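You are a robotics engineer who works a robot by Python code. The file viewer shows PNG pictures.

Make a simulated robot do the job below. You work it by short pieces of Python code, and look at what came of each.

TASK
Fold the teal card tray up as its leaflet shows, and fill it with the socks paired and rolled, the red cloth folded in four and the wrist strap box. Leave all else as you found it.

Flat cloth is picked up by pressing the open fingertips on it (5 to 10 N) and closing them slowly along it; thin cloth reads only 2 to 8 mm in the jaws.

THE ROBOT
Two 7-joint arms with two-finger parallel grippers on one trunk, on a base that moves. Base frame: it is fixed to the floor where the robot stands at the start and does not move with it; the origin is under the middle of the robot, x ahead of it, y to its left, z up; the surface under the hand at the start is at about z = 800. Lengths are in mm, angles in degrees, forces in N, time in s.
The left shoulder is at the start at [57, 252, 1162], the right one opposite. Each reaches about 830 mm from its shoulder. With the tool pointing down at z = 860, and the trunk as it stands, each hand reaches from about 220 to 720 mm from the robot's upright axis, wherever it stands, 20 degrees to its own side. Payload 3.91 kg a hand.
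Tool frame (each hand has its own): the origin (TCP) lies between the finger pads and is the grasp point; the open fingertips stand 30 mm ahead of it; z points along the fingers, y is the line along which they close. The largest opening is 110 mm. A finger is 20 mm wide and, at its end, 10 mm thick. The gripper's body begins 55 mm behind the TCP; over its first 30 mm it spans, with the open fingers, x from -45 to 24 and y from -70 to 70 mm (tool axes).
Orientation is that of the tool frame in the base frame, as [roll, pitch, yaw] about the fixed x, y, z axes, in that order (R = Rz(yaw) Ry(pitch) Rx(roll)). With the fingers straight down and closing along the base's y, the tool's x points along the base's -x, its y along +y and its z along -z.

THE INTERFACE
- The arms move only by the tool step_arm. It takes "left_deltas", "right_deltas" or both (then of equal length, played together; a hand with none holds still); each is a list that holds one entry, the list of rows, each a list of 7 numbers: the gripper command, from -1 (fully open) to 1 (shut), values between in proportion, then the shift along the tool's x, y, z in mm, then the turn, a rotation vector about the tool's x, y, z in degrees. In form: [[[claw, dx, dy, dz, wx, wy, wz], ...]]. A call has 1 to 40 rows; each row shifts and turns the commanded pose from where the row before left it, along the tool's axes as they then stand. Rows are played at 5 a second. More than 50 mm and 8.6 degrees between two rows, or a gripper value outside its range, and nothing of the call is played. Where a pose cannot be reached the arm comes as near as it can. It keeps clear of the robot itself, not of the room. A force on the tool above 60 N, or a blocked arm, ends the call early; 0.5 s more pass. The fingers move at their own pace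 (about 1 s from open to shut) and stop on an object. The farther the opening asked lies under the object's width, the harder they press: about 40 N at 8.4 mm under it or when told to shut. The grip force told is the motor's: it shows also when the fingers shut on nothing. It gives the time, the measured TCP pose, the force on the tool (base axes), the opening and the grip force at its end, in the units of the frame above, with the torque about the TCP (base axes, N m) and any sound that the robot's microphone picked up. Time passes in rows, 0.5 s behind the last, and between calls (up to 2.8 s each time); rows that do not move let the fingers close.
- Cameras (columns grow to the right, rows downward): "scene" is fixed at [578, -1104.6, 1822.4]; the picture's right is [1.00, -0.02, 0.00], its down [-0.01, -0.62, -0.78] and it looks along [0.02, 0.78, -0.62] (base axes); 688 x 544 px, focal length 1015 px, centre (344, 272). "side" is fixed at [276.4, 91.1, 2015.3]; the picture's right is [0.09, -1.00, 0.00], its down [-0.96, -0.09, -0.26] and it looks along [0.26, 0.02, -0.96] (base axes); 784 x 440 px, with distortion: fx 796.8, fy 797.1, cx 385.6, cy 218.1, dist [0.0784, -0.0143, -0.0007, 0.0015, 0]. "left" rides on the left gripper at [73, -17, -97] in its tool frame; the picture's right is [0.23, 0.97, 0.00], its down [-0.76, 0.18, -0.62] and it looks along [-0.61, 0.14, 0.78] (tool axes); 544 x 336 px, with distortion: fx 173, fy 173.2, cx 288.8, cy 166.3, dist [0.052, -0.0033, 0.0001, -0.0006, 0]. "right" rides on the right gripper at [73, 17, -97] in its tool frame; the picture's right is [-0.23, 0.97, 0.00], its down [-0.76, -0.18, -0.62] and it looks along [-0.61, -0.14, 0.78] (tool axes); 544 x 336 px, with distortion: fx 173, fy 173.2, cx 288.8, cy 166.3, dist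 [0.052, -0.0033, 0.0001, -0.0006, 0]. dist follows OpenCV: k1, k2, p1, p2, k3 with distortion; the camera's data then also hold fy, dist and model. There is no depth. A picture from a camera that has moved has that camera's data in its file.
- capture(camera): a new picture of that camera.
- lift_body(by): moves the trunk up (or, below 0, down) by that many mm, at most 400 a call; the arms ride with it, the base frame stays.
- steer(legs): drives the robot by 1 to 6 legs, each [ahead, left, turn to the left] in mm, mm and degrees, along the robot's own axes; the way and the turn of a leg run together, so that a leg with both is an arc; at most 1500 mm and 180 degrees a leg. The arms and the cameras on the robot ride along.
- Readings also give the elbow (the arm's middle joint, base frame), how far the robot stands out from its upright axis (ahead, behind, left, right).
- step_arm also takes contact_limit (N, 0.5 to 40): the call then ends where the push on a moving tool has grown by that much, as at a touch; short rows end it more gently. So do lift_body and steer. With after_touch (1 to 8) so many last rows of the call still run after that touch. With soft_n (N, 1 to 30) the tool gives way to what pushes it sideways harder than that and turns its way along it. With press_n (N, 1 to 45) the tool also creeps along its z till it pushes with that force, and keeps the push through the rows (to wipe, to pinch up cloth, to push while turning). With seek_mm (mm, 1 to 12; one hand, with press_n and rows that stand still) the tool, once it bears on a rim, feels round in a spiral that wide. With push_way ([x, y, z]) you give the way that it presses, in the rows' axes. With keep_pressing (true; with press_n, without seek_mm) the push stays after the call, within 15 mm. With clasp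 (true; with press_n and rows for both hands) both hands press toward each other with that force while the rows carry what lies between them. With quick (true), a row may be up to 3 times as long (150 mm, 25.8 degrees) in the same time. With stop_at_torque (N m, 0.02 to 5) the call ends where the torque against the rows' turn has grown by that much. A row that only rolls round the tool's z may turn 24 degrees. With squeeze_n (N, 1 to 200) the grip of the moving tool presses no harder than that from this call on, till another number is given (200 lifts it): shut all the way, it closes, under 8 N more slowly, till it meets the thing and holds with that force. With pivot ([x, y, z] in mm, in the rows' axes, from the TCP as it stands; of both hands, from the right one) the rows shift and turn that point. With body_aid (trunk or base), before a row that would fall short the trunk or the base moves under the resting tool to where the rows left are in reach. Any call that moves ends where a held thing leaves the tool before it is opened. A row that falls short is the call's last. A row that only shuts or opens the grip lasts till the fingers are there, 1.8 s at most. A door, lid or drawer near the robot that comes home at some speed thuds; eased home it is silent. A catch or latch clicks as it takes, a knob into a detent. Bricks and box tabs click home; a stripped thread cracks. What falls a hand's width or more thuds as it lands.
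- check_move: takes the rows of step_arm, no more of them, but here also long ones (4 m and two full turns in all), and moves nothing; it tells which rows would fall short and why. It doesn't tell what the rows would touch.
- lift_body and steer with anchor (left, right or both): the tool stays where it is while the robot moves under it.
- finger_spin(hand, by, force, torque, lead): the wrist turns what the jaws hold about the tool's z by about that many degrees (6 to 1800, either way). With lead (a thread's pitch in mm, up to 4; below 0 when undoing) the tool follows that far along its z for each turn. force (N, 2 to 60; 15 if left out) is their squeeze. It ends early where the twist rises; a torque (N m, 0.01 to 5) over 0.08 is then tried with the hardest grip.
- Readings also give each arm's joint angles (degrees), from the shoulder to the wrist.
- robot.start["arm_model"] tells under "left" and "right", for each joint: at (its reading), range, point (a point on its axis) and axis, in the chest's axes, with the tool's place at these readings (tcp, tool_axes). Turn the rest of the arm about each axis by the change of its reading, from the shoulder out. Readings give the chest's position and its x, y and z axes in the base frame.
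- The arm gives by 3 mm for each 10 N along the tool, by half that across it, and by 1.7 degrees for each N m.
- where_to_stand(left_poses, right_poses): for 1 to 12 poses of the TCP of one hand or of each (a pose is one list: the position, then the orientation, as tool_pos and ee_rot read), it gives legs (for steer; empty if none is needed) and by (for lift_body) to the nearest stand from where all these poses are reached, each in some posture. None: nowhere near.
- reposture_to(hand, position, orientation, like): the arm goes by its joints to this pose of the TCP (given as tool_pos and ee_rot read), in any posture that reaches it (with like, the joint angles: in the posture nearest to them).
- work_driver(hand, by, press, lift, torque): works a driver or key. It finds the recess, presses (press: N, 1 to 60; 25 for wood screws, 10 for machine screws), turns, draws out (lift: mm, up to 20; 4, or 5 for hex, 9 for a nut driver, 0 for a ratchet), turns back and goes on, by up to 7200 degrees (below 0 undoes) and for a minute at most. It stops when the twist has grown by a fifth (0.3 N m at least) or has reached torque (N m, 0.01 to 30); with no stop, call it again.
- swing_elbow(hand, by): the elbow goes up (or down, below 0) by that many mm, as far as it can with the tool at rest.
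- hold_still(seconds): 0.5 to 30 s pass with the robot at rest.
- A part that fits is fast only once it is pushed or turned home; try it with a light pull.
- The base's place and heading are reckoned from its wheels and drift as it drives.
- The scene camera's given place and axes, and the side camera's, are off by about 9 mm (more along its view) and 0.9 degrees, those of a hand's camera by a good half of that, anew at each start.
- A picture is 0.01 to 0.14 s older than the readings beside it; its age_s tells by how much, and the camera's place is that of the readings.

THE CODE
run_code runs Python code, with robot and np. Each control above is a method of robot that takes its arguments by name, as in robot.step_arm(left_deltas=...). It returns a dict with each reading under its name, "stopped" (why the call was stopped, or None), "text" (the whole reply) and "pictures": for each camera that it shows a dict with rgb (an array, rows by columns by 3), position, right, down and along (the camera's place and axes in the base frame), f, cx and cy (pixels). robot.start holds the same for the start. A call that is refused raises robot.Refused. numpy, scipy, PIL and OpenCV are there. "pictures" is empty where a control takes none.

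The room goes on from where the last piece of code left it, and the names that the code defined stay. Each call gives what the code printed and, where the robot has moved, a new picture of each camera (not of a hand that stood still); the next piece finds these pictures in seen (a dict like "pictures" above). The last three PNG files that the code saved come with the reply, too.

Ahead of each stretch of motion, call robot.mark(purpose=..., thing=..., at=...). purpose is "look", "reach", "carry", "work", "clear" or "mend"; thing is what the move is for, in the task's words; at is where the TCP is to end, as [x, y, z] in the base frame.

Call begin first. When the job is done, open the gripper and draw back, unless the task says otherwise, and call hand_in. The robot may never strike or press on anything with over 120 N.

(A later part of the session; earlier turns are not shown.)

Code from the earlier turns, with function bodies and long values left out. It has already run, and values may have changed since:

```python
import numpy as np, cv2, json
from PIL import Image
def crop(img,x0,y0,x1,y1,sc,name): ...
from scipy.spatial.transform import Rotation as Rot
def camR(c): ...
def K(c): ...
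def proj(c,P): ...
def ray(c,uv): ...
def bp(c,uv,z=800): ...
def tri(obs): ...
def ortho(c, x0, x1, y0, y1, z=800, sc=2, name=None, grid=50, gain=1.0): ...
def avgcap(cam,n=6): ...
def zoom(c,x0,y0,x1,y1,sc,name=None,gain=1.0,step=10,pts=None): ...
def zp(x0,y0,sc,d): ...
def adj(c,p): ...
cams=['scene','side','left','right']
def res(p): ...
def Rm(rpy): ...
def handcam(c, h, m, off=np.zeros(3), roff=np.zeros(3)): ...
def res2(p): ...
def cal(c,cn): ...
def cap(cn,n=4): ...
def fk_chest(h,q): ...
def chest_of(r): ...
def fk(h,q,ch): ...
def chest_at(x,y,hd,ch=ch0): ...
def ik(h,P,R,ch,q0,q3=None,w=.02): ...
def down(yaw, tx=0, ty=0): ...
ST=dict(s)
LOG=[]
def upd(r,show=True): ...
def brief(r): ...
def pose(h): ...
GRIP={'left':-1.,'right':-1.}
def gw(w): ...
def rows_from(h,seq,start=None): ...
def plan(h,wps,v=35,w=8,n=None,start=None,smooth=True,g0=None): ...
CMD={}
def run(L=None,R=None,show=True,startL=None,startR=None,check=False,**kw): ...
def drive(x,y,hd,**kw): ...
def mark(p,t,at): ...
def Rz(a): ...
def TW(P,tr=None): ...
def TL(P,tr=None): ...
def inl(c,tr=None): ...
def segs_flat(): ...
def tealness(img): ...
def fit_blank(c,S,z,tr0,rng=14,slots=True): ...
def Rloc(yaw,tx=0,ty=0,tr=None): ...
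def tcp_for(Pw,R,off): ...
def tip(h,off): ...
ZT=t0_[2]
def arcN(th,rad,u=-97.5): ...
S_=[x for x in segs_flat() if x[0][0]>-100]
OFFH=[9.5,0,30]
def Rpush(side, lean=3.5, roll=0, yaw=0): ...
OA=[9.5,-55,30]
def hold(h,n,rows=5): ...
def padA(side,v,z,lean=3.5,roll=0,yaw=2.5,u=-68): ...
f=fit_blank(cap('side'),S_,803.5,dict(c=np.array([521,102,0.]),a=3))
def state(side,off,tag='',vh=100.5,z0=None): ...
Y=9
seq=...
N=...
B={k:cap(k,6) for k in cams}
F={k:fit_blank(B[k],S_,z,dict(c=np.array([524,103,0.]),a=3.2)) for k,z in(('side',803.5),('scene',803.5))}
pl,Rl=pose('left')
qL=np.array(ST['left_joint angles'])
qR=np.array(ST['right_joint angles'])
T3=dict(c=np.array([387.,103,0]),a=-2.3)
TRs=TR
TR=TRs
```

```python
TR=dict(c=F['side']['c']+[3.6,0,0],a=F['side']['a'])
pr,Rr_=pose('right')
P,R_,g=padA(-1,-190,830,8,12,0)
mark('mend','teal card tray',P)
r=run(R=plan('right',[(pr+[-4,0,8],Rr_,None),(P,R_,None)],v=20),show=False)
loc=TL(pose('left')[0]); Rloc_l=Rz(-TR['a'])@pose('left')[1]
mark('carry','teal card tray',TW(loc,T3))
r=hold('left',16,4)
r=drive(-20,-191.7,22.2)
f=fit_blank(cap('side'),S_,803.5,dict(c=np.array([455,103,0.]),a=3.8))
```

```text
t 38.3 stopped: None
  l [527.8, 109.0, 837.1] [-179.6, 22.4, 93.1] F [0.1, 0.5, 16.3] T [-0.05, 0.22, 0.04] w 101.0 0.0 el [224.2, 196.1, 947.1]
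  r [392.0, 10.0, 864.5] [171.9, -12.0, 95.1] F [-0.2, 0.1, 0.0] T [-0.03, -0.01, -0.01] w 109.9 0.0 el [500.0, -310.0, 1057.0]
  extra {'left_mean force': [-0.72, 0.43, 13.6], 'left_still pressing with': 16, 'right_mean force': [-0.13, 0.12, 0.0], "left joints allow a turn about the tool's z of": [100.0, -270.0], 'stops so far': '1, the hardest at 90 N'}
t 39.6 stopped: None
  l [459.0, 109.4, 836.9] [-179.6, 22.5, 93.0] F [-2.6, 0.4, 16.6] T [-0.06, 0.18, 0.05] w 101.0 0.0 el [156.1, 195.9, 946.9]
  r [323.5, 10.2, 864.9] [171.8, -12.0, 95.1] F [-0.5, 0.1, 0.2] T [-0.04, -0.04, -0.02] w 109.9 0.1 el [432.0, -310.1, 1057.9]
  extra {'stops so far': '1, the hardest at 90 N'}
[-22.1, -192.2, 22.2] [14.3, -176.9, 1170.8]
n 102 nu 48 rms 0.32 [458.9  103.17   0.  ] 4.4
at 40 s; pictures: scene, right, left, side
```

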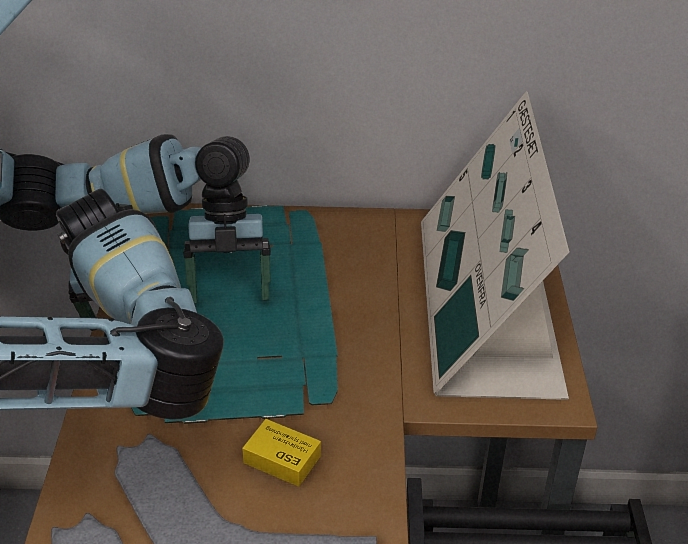

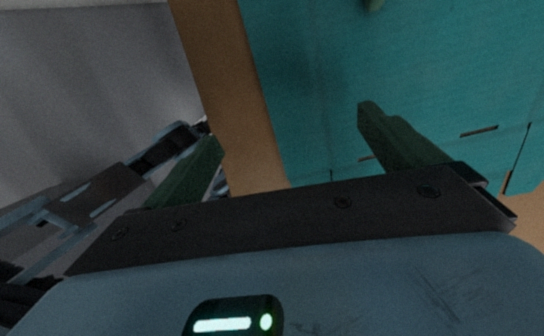

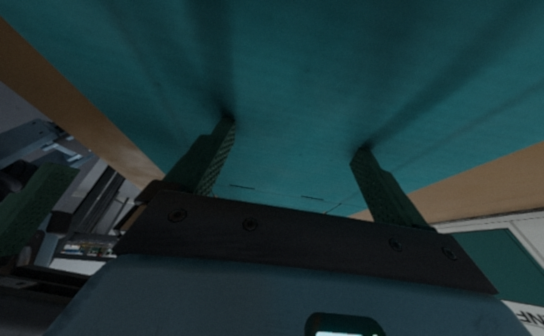

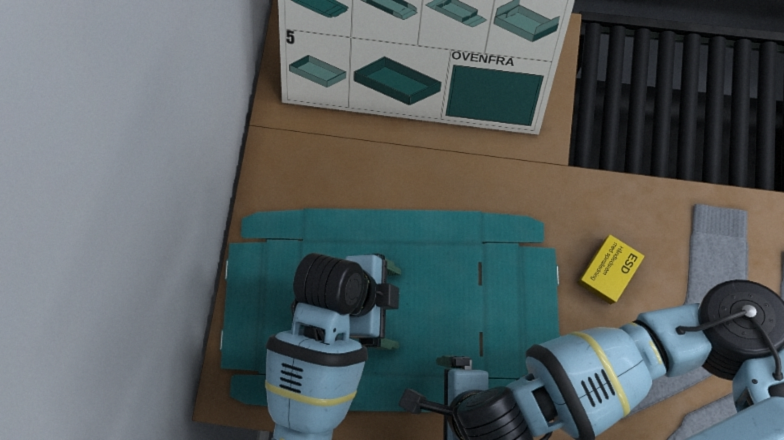

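```python
pl,Rl=pose('left')
cc=pl+Rl@np.array(OFFH)
R2=Rz(-6.7)@Rl; P2=tcp_for(cc+[-76,1,0],R2,OFFH)
seq=plan('left',[(P2,R2,None)],v=13)
print(run(seq,check=True))
mark('carry','teal card tray',P2)
r=run(seq,press_n=16,push_way=[float(x) for x in Rl.T@np.array([0,0,-1.])])
B={k:cap(k,4) for k in cams}
f=fit_blank(B['side'],S_,803.5,dict(c=np.array([385,103,0.]),a=-2))
f2=fit_blank(B['scene'],S_,803.5,dict(c=np.array([385,103,0.]),a=-2))
ortho(inl(B['right'],f),-200,120,-280,100,801.5,3,'b.png',grid=10,gain=1.5)
ortho(B['side'],200,780,-500,420,803,1.5,'a.png',gain=1.5)
```

```text
every row is in reach
t 41.2 stopped: None
  l [387.1, 111.2, 836.4] [-179.7, 22.8, 86.6] F [5.5, 0.9, 15.1] T [0.02, 0.09, 0.12] w 100.7 0.0 el [101.0, 219.1, 916.1]
  r [323.8, 10.4, 864.5] [171.9, -12.0, 95.1] F [-0.7, 0.4, 0.2] T [-0.06, -0.07, -0.03] w 109.9 0.1 el [431.0, -310.1, 1056.9]
  extra {"left joints allow a turn about the tool's z of": [100.0, -250.0], 'stops so far': '1, the hardest at 90 N'}
n 88 nu 34 rms 0.26 [388.08 103.2    0.  ] -1.57
n 83 nu 29 rms 0.35 [388.51 103.14   0.  ] -1.51
at 41 s; pictures: scene, left, side, b.png, a.png
```

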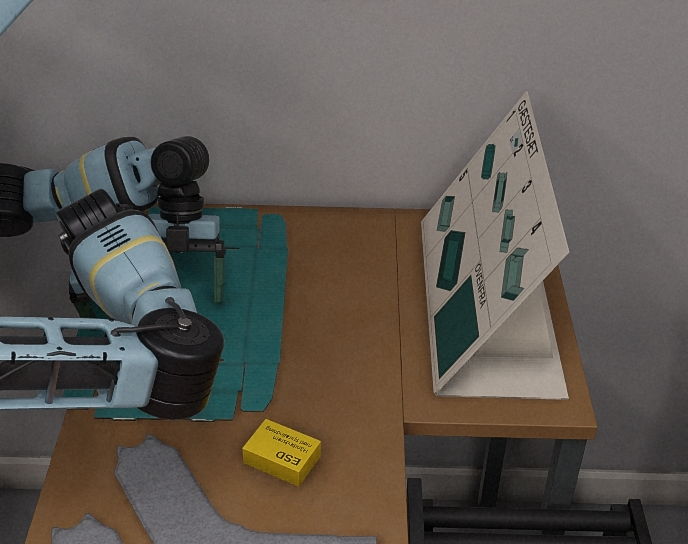

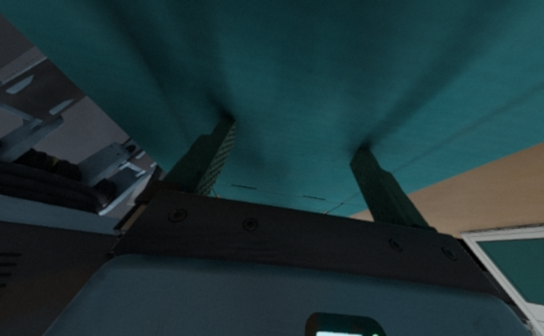

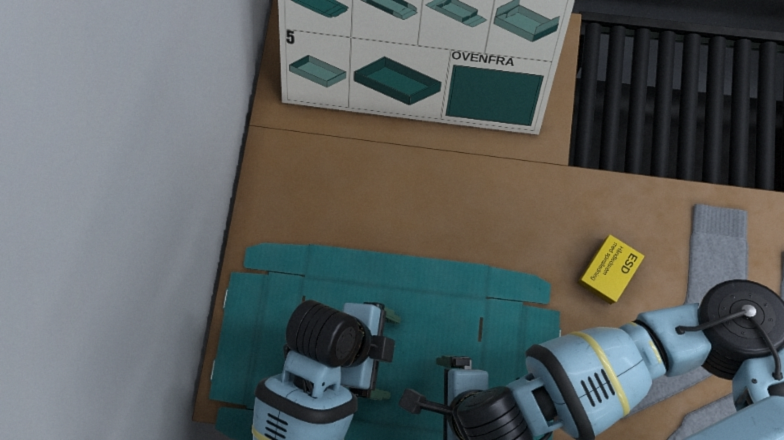

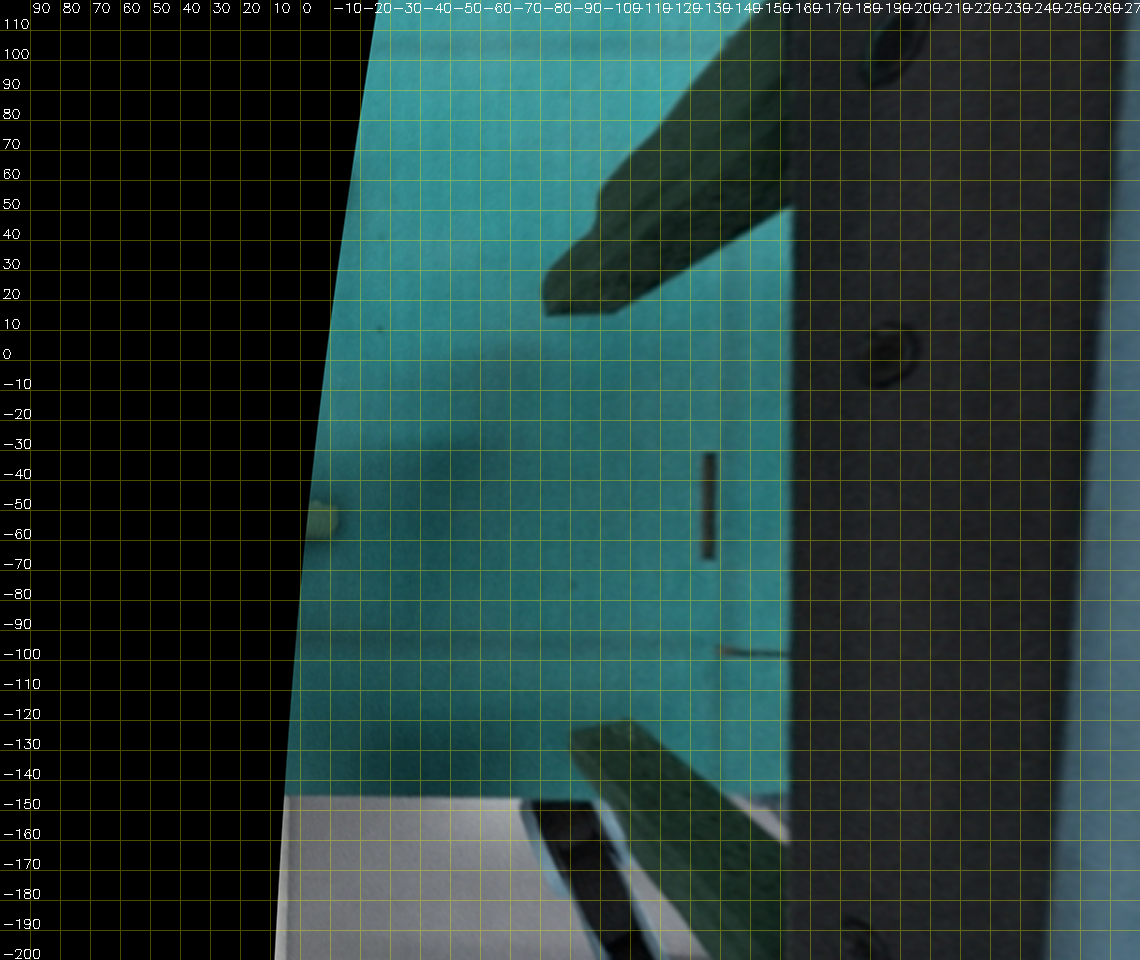

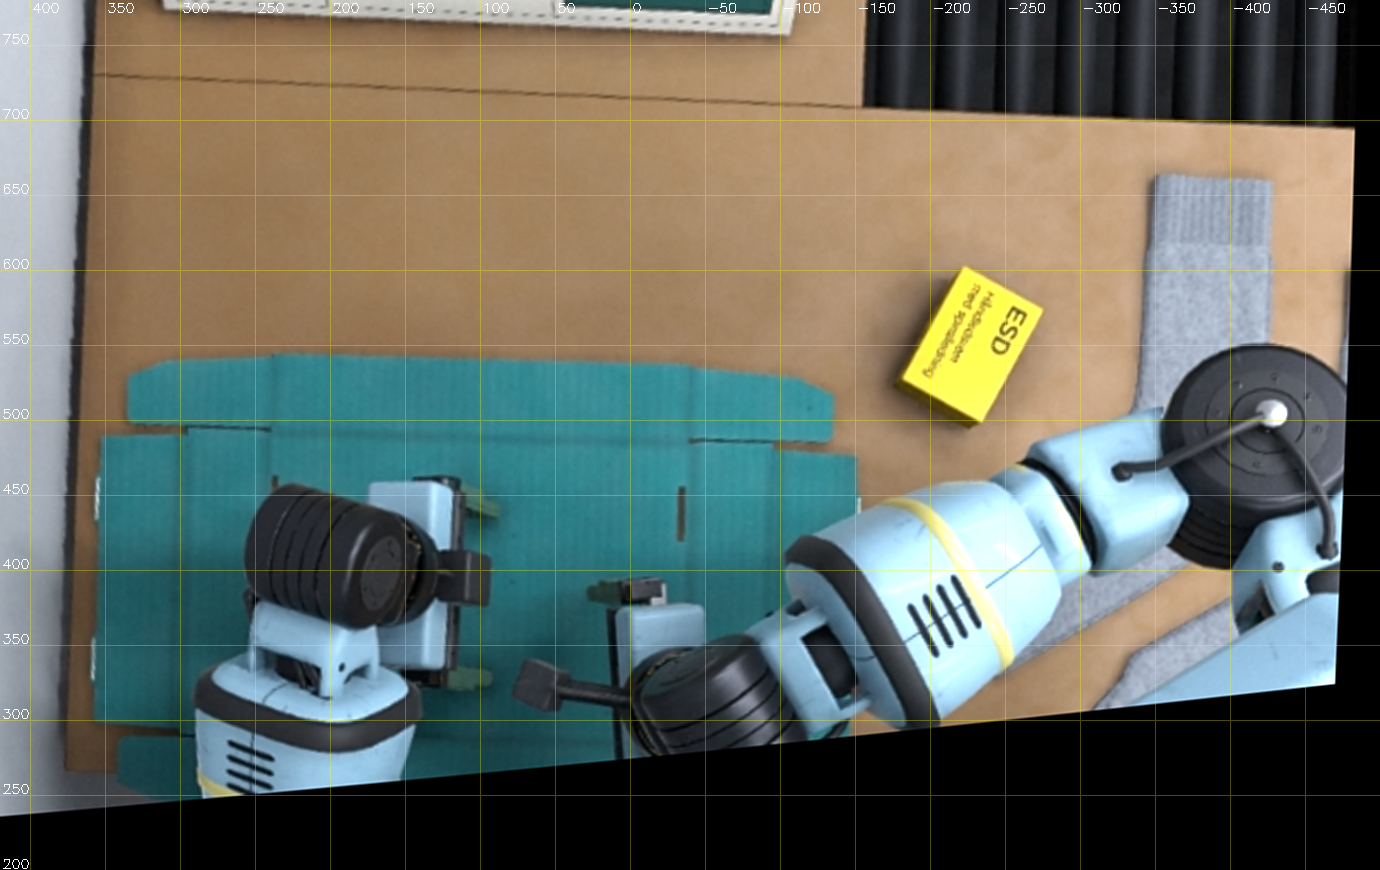

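```python
TR=dict(c=f['c']+[3.8,0,0],a=f['a'])
pl,Rl=pose('left')
mark('work','teal card tray',pl)
r=run([(pl+[1.5,0,0],Rl,GRIP['left'])]*3,press_n=28,keep_pressing=True,push_way=[float(x) for x in Rl.T@np.array([0,0,-1.])],show=False)
def padC(side,v,z,lean,roll=15,up=12,u=-78,yaw=0):
    R_=Rpush(side,lean,roll,yaw); return (tcp_for(TW([v,u,z]),R_,[0,side*55,30-up]),R_,-1)
def arcC(side,th,rad,lean,up=12,roll=15,u=-78):
    a=np.radians(th); return padC(side,side*(100.5+rad*np.cos(a)),ZT+rad*np.sin(a),lean,roll,up,u)
OC=[0,-55,18]
seq=plan('right',[padC(-1,-172,830,22),padC(-1,-170,ZT-3,32),padC(-1,-157,ZT-5,32)],v=22,w=7)
mark('reach','teal card tray',seq[-1][0])
seq2=[arcC(-1,t,rd,32) for t,rd in((-2,51),(4,49.5),(11,49),(18,49))]
print(run(R=seq+seq2,check=True))
r=run(R=seq,show=False); state(-1,OC,'under')
mark('work','teal card tray',seq2[-1][0])
r=run(R=seq2,startR=CMD['right'],show=False); N,Ft,fh=state(-1,OC,'18')
if Ft>1.5:
    r=run(R=[arcC(-1,t,49,32) for t in(26,34,42)],startR=CMD['right'],show=False); N,Ft,fh=state(-1,OC,'42')
```

```text
every row is in reach
under tip [-156.81  -78.22  793.97] th -4.6 r 56.5 fh 0.1 fz 0.1 fu 0.1 N 0.1 Ft 0.1 None [-0.05, 0.03, -0.02] [1.3, -0.7, 27.2]
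18 tip [-149.9   -78.11  811.68] th 14.9 r 51.1 fh 6.8 fz 6.3 fu 1.0 N 5.0 Ft 7.8 None [0.03, 0.01, -0.05] [1.8, -0.9, 26.3]
42 tip [-140.07  -78.46  830.54] th 39.0 r 50.9 fh 6.3 fz 4.1 fu 0.6 N 2.3 Ft 7.2 None [0.0, 0.1, -0.04] [2.3, -1.1, 28.8]
at 46 s; pictures: scene, right, side
```

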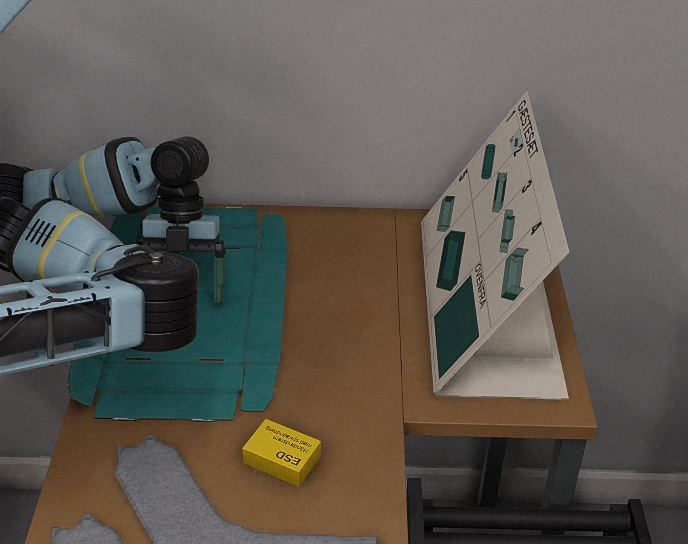

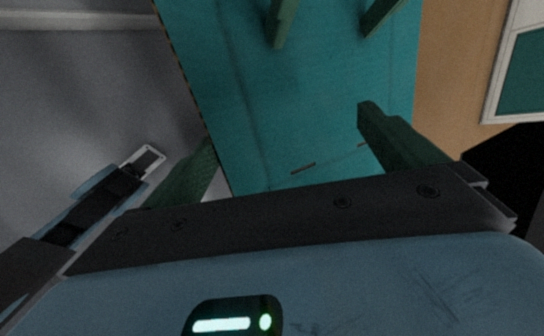

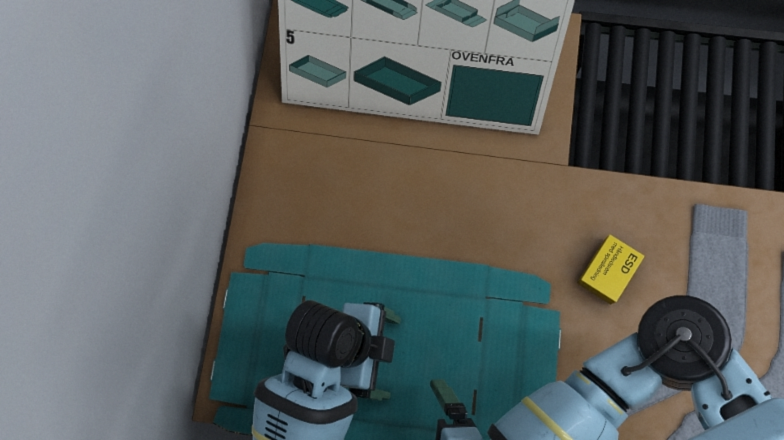

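```python
c=cap('right'); t,Rt=c['tool']
zoom(c,170,100,260,200,9,'a.png',2.5,pts=proj(c,[t+Rt@np.array([x,-55,z]) for x in(-9.5,9.5) for z in(30,25,20,15)]))
seq=[arcC(-1,t,rd,le) for t,rd,le in((50,48.5,30),(58,48,26),(66,48,20),(75,48,14),(84,48,8),(93,48,4))]
print(run(R=seq,startR=CMD['right'],check=True))
mark('work','teal card tray',seq[-1][0])
r=run(R=seq,startR=CMD['right'],show=False); N,Ft,fh=state(-1,OC,'93'); print(tip('right',[-9.5,-55,30]))
```

```text
every row is in reach
93 tip [-102.27  -79.06  848.97] th 88.0 r 50.5 fh 6.9 fz -3.5 fu -1.0 N 3.7 Ft 6.7 None [-0.06, 0.37, 0.04] [3.0, -0.3, 28.5]
[-101.47  -85.17  834.96]
at 47 s; pictures: scene, right, side, a.png
```

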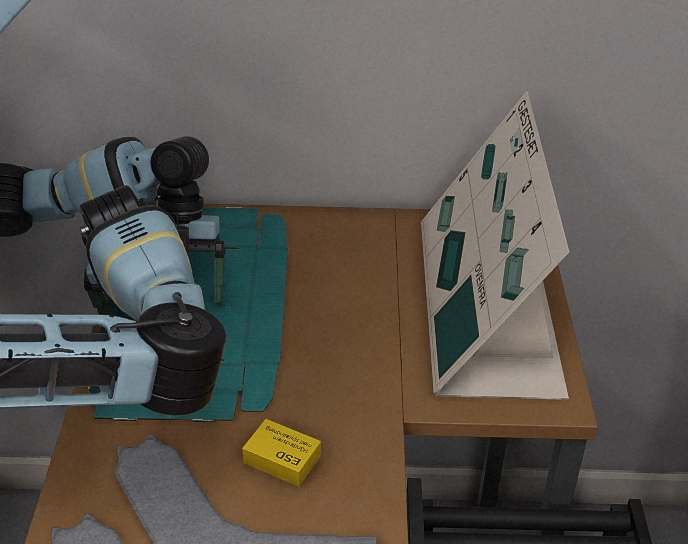

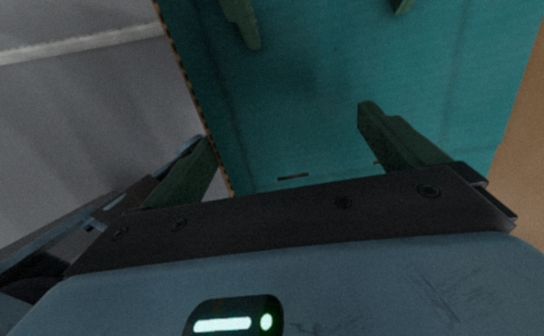

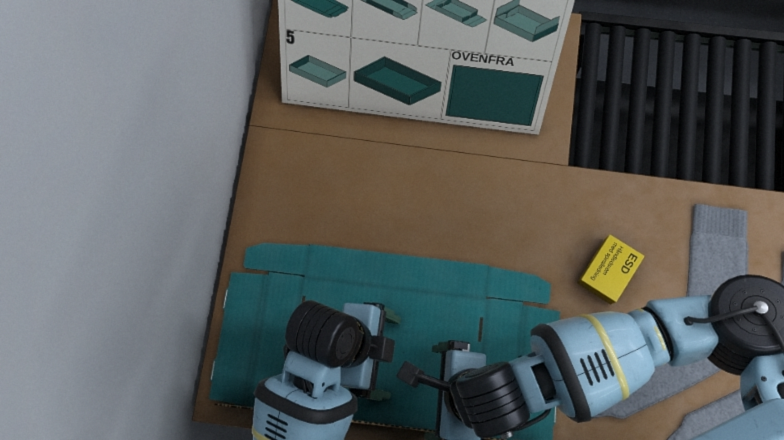

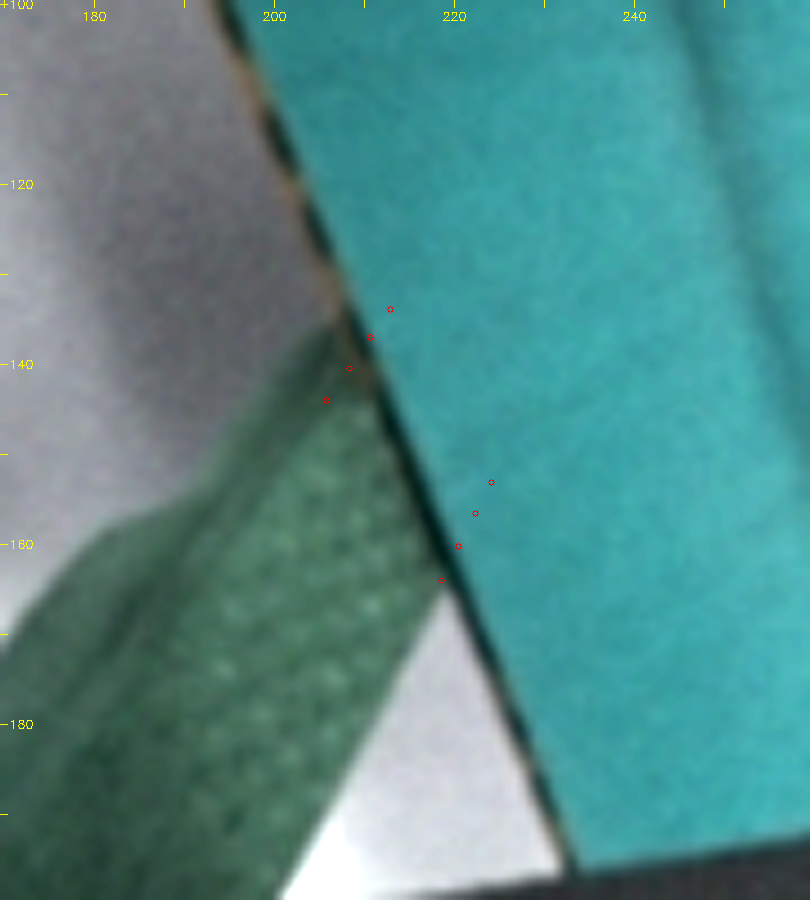

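```python
def padB(side,v,z,lean,roll=15,u=-85,yaw=0,g=-1):
    R_=Rpush(side,lean,roll,yaw); return (tcp_for(TW([v,u,z]),R_,[-9.5,side*55,30]),R_,g)
seq=[padB(-1,-92,ZT+37,3),padB(-1,-86,ZT+38,2),padB(-1,-82,ZT+38,2),padB(-1,-82,ZT+38,2)]
mark('work','teal card tray',seq[-1][0])
r=run(R=seq,startR=CMD['right'],show=False); state(-1,[-9.5,-55,30],'over',102)
seq=[padB(-1,-96,ZT+40,2),padB(-1,-108,ZT+46,2),padB(-1,-112,ZT+62,2)]
mark('clear','teal card tray',seq[-1][0])
r=run(R=seq,startR=CMD['right'])
B={k:cap(k,4) for k in cams}
def wallpts(side,th,us=(-139,139),L=52):
    a=np.radians(th); return [[side*(100.5+L*np.cos(a)),u,L*np.sin(a)] for u in us]
def overlay(c,polys,z0,box,sc,name,tr=None,gain=1.8):
    im=zoom(c,*box,sc,None,gain)
    for P,col in polys:
        P=np.array(P,float); Q=np.concatenate([np.linspace(P[i],P[i+1],12) for i in range(len(P)-1)])+[0,0,z0]
        uv=proj(c,TW(Q,tr)); uv=((uv-box[:2]+.5)*sc)
        for q in uv:
            if abs(q).max()<5000: cv2.circle(im,(int(q[0]),int(q[1])),2,col,-1)
    Image.fromarray(im).save(name)
overlay(B['right'],[(wallpts(-1,t),c_) for t,c_ in((80,(255,0,0)),(90,(255,255,0)),(100,(255,0,255)))]+[(wallpts(-1,0,L=0),(255,255,255))],ZT+2,(100,0,400,220),4,'a.png')
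overlay(B['side'],[(wallpts(-1,t,(-235,235)),c_) for t,c_ in((80,(255,0,0)),(90,(255,255,0)),(100,(255,0,255)))],803,(190,340,590,440),3.5,'b.png',tr=f)
```

```text
over tip [-86.72 -85.43 836.99] th 111.6 r 41.4 fh 6.7 fz 1.0 fu 0.0 N -3.4 Ft 5.9 None [-0.01, 0.2, -0.02] [2.4, -0.7, 28.2]
t 49.7 stopped: None
  l [387.3, 111.2, 836.2] [-179.7, 22.9, 86.7] F [1.3, -1.0, 29.1] T [-0.1, 0.5, 0.28] w 100.7 0.0 el [102.0, 219.0, 915.9]
  r [332.0, 21.6, 894.0] [177.8, -14.9, 89.0] F [-0.2, 0.3, 0.4] T [-0.06, -0.01, -0.01] w 109.9 0.0 el [438.8, -313.0, 1078.9]
  extra {'left_still pressing with': 28, "right joints allow a turn about the tool's z of": [170.0, -210.0], 'stops so far': '1, the hardest at 90 N'}
at 50 s; pictures: scene, right, side, a.png, b.png
```

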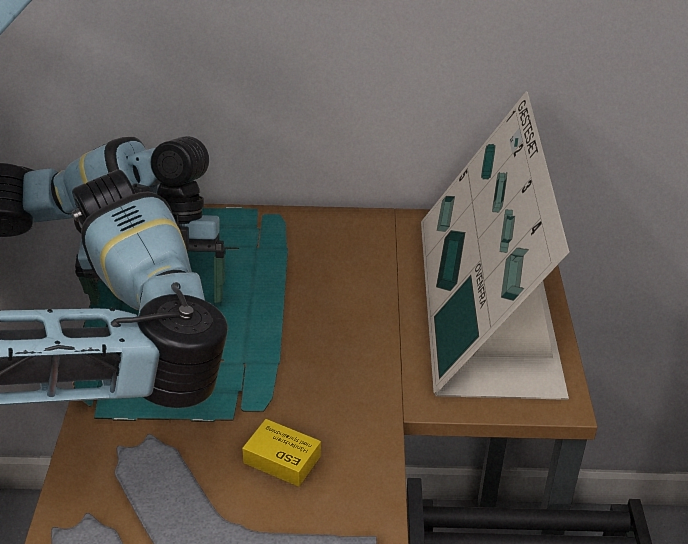

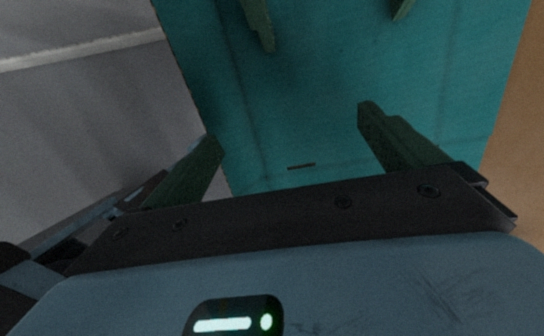

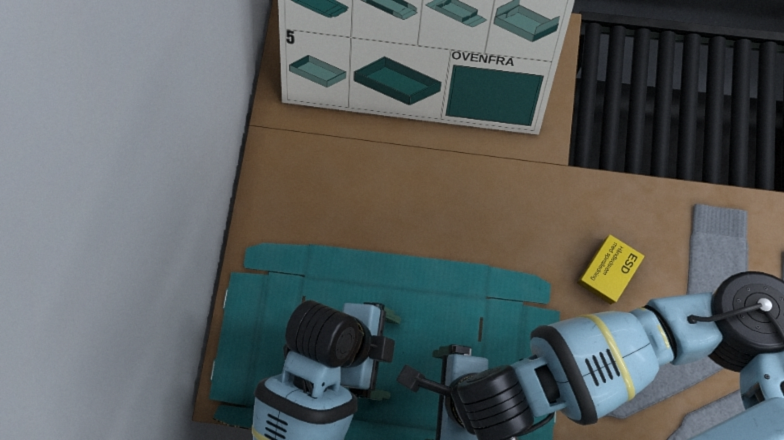

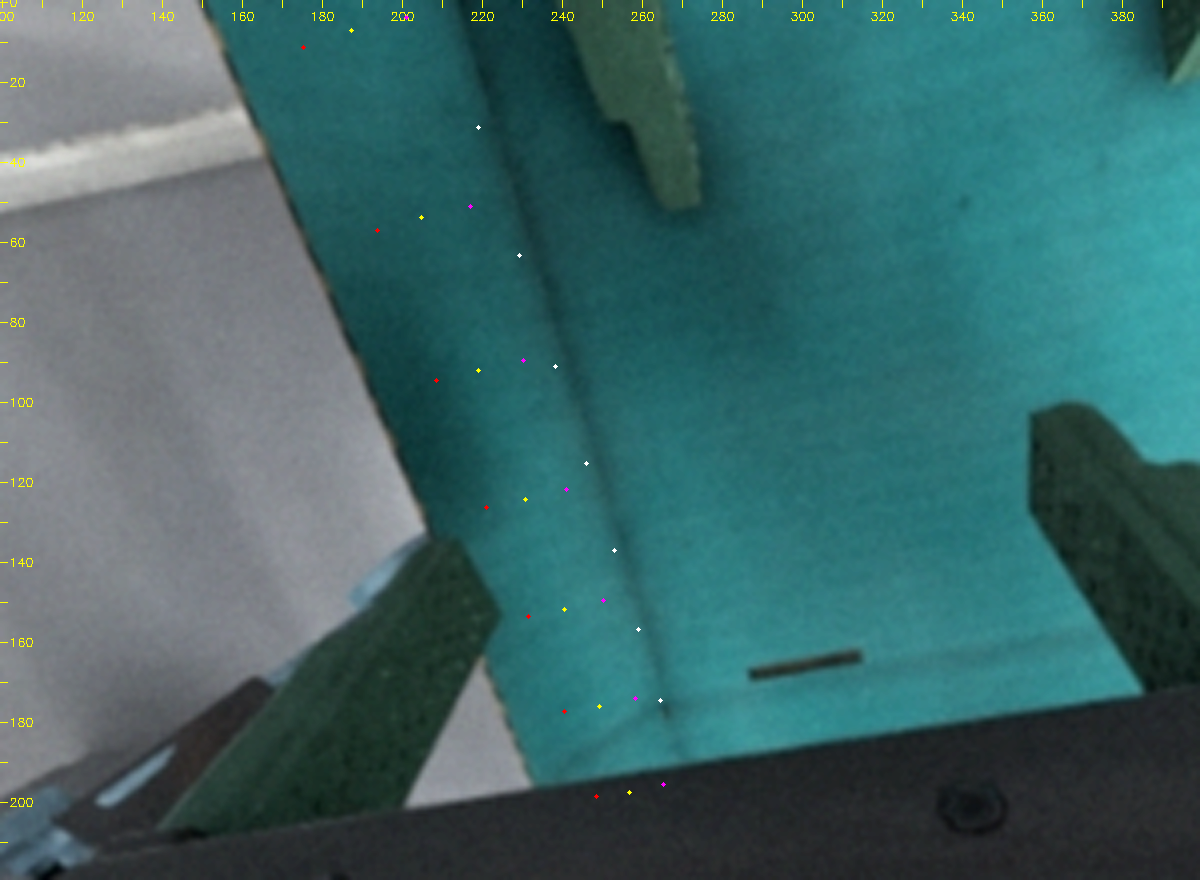

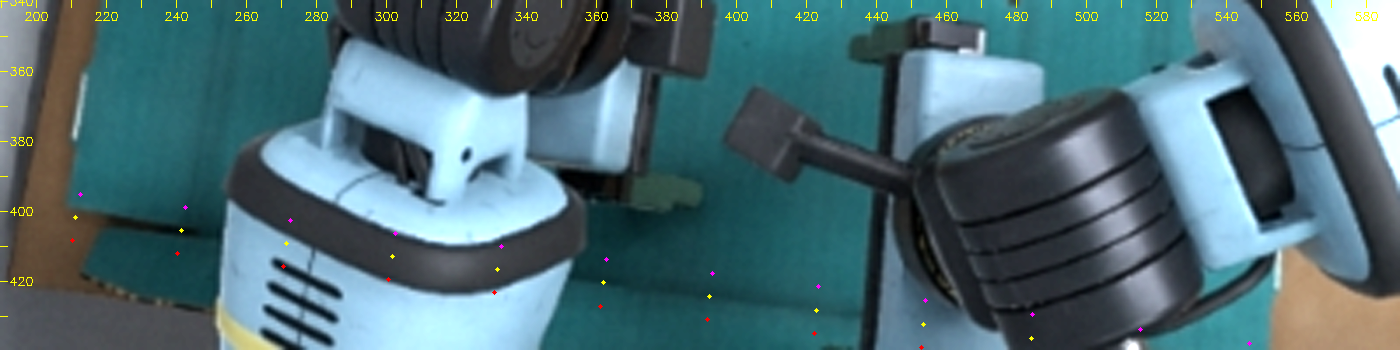

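```python
f=fit_blank(B['side'],S_,803.5,dict(c=np.array([388,103,0.]),a=-1.5)); TR=dict(c=f['c']+[3.8,0,0],a=f['a'])
def padM(side,v,z,lean=3,roll=0,u=-50,yaw=0,g=-1):
    R_=Rpush(side,lean,roll,yaw); return (tcp_for(TW([v,u,z]),R_,[0,side*55,30]),R_,g)
OM=[0,55,30]
seq=plan('right',[padM(1,70,ZT+58,0,12,-78),padM(1,150,ZT+30,2,5,-60),padM(1,160,ZT+7)],v=30,w=7)
seq2=[padM(1,160,ZT+z) for z in(4,2,0,-2,-4,-6)]
test=[padM(1,100.5+42*np.cos(a),ZT+42*np.sin(a)) for a in np.radians([0,20,40,60,75])]
print(run(R=seq+seq2+test,check=True))
mark('reach','teal card tray',seq2[2][0])
r=run(R=seq,show=False)
r=run(R=seq2,startR=CMD['right'],contact_limit=3)
print(tip('right',OM))
zoom(cap('right'),280,40,460,200,6,'a.png',2)
```

```text
n 87 nu 33 rms 0.26 [388.05 103.12   0.  ] -1.5
every row is in reach
t 53.0 stopped: stopped in row 5 (right hand): the force on the tool changed by as much as was asked; the commanded pose now lies on the row's line, as far along as the tool got
  l [387.3, 111.2, 836.2] [-179.7, 22.9, 86.7] F [1.4, -0.5, 27.0] T [-0.07, 0.45, 0.28] w 100.7 0.0 el [100.9, 219.1, 918.1]
  r [497.8, 51.5, 831.3] [-177.0, -0.2, 88.3] F [-0.1, 0.4, 0.5] T [-0.03, -0.04, 0.02] w 109.9 0.1 el [401.1, -231.8, 1078.2]
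  extra {'left_still pressing with': 28, "right joints allow a turn about the tool's z of": [190.0, -150.0], 'stops so far': '1, the hardest at 90 N', 'stopped in row 5 (right hand)': "the force on the tool changed by as much as was asked; the commanded pose now lies on the row's line, as far along as the tool got"}
[160.62 -48.9  798.46]
at 53 s; pictures: scene, right, side, a.png
```

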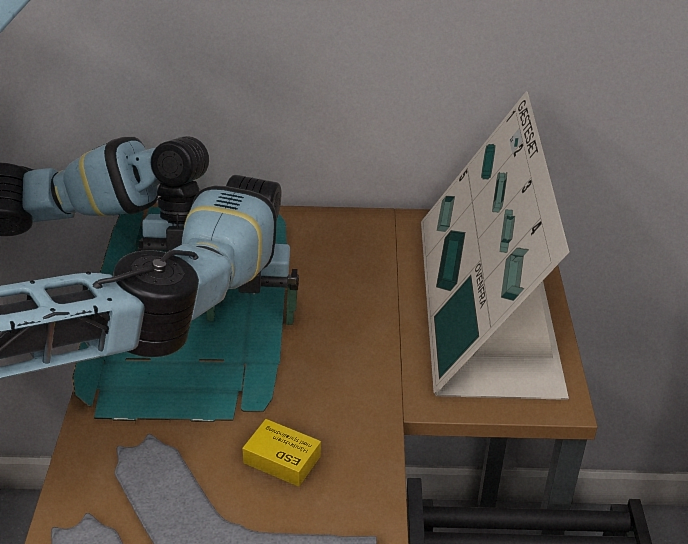

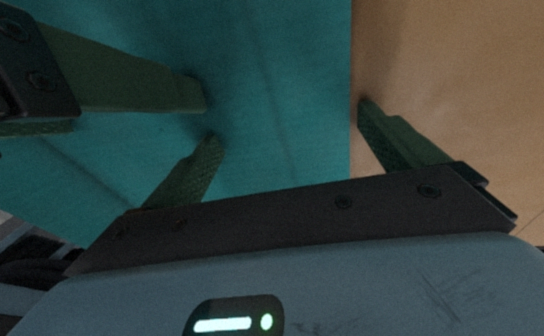

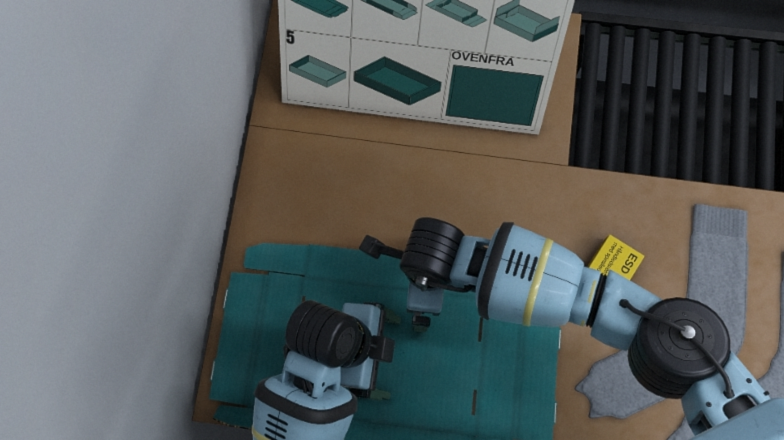

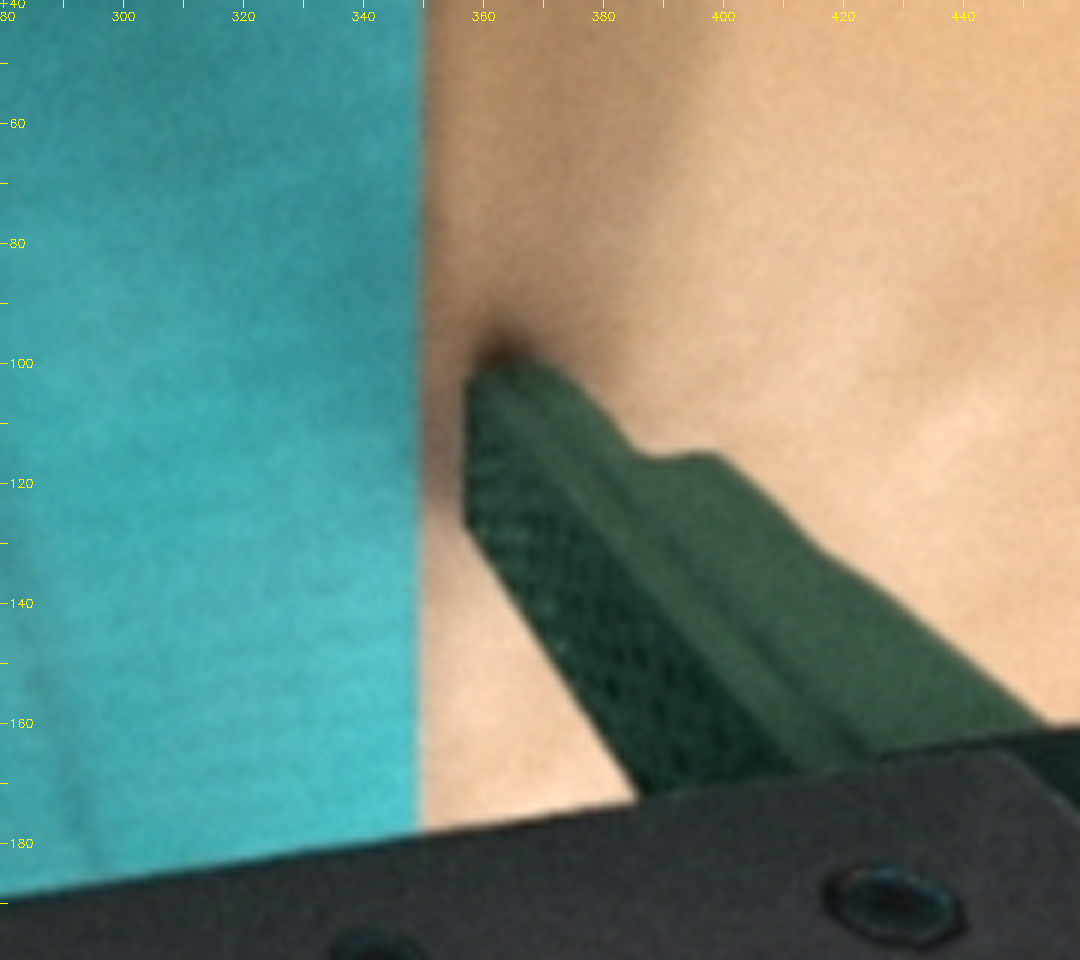

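```python
seq=[padM(1,v,ZT+z,le,u=-49) for v,z,le in((157,-1,3),(153,-2,3.1),(149,-2.5,3.6),(145,-2.5,4),(141,-2.5,4.3))]
mark('work','teal card tray',seq[-1][0])
r=run(R=seq,show=False); N,Ft,fh=state(1,OM,'push'); print(ST['right_ee_rot'])
```

```text
push tip [154.88 -49.79 798.52] th 0.0 r 54.4 fh -0.2 fz 0.1 fu -0.0 N -0.2 Ft 0.1 stopped in row 5 (left hand): the force on the tool passed its limit at 72 N (the readings are from after the stop); the commanded pose is now the measured one [0.01, -0.02, 0.01] [-0.2, 0.3, 1.6]
[-177.6, 0.0, 88.5]
at 54 s; hardest force stop 72 N; pictures: scene, right, side
```

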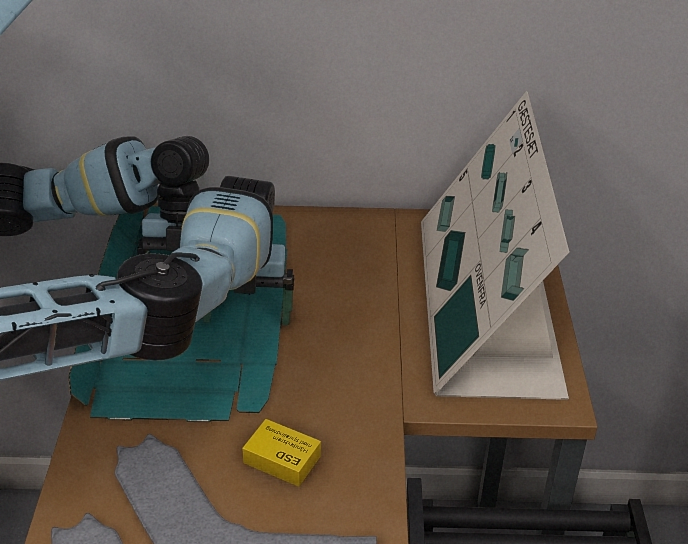

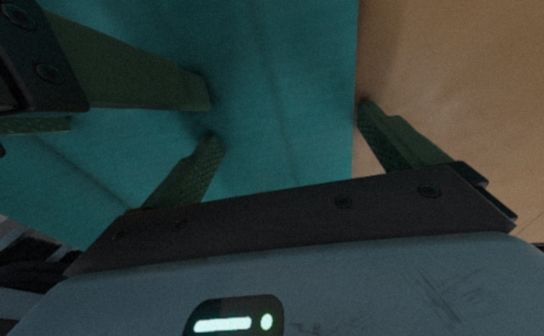

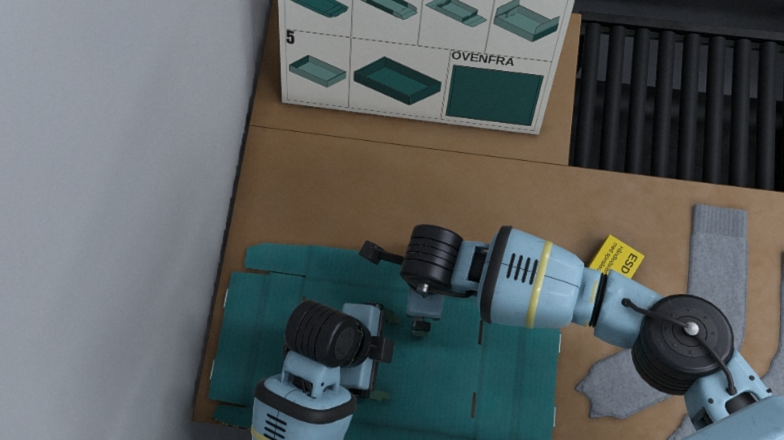

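```python
f=fit_blank(cap('side'),S_,803.5,dict(c=np.array([385,103,0.]),a=-2)); TR=dict(c=f['c']+[4.5,0,0],a=f['a'])
pl,Rl=pose('left'); pr,Rr_=pose('right')
RH=Rloc(-90,0,.5); PH=tcp_for(TW([-2,-15,808]),RH,[0,0,30])
L=plan('left',[(pl+[0,0,8],Rl,None),(pl+[0,-4,8],Rloc(-90,-14,0),gw(70)),(PH+[0,0,6],RH,gw(54)),(PH,RH,None)],v=10,w=4)
def R2(lean,rho,psi): return Rz(TR['a'])@Rot.from_rotvec(np.radians([0,lean,0])).as_matrix()@Rz(psi)@Rot.from_rotvec(np.radians([rho,0,0])).as_matrix()@down(0)
F1=np.array([10,33,30.]);F2=np.array([10,-33,30.]);G60=gw(60)
def two(off,v,u,z,lean,rho,psi):
    R_=R2(lean,rho,psi); return (tcp_for(TW([v,u,z]),R_,off),R_,G60)
Rr=plan('right',[(pr+[6,-4,10],Rr_,None),(TW([150,-85,848]),Rloc(-55),gw(80)),two(F1,160,-49,ZT+8,-1,-.5,3.5),two(F1,160,-49,ZT+3,-1,-.5,3.5)],v=25,w=8)
L=plan('left',[(pl+[0,0,8],Rl,None),(pl+[0,-4,8],Rloc(-90,-14,0),gw(70)),(PH+[0,0,6],RH,gw(54)),(PH,RH,None)],v=10,w=4,n=len(Rr))
print(len(L),run(L,Rr,check=True))
mark('mend','teal card tray',Rr[-1][0])
r=run(L,Rr)
r=hold('left',24,5)
print(tip('right',F1),tip('right',F2))
c=cap('right')
ortho(inl(c),20,220,-200,40,ZT+3,5,'a.png',grid=10,gain=1.5)
f=fit_blank(cap('side'),S_,803.5,f)
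```

```text
n 59 nu 44 rms 0.45 [385.72 103.15   0.  ] -2.04
13 every row is in reach
t 58.3 stopped: None
  l [388.9, 88.8, 837.6] [-179.3, 0.1, 88.1] F [-0.1, 0.2, -0.1] T [-0.03, -0.03, 0.01] w 53.8 0.2 el [136.0, 255.0, 976.0]
  r [557.1, 14.8, 831.2] [-179.5, 0.8, -178.4] F [0.2, -0.1, 0.0] T [0.01, 0.02, 0.01] w 59.1 0.0 el [414.8, -251.0, 1087.8]
  extra {"left joints allow a turn about the tool's z of": [120.0, -230.0], "right joints allow a turn about the tool's z of": [290.0, -60.0], 'stops so far': '2, the hardest at 90 N'}
t 59.5 stopped: None
  l [388.9, 88.8, 835.8] [-179.8, -0.2, 88.1] F [-5.9, 1.9, 23.4] T [0.12, -0.08, 0.05] w 53.4 0.0 el [136.0, 255.0, 974.9]
  r [555.8, 14.7, 831.7] [-179.6, 0.8, -178.4] F [-0.3, -0.1, -0.2] T [0.01, -0.04, 0.01] w 59.1 0.1 el [415.1, -250.0, 1088.1]
  extra {'left_mean force': [-4.33, 1.2, 18.13], 'left_still pressing with': 24, 'right_mean force': [-0.12, -0.12, -0.24], "left joints allow a turn about the tool's z of": [120.0, -240.0], 'stops so far': '2, the hardest at 90 N'}
[156.99 -50.38 801.33] [ 161.17 -116.24  801.79]
n 98 nu 56 rms 0.41 [385.47 103.15   0.  ] -2.2
at 60 s; pictures: scene, right, left, side, a.png
```

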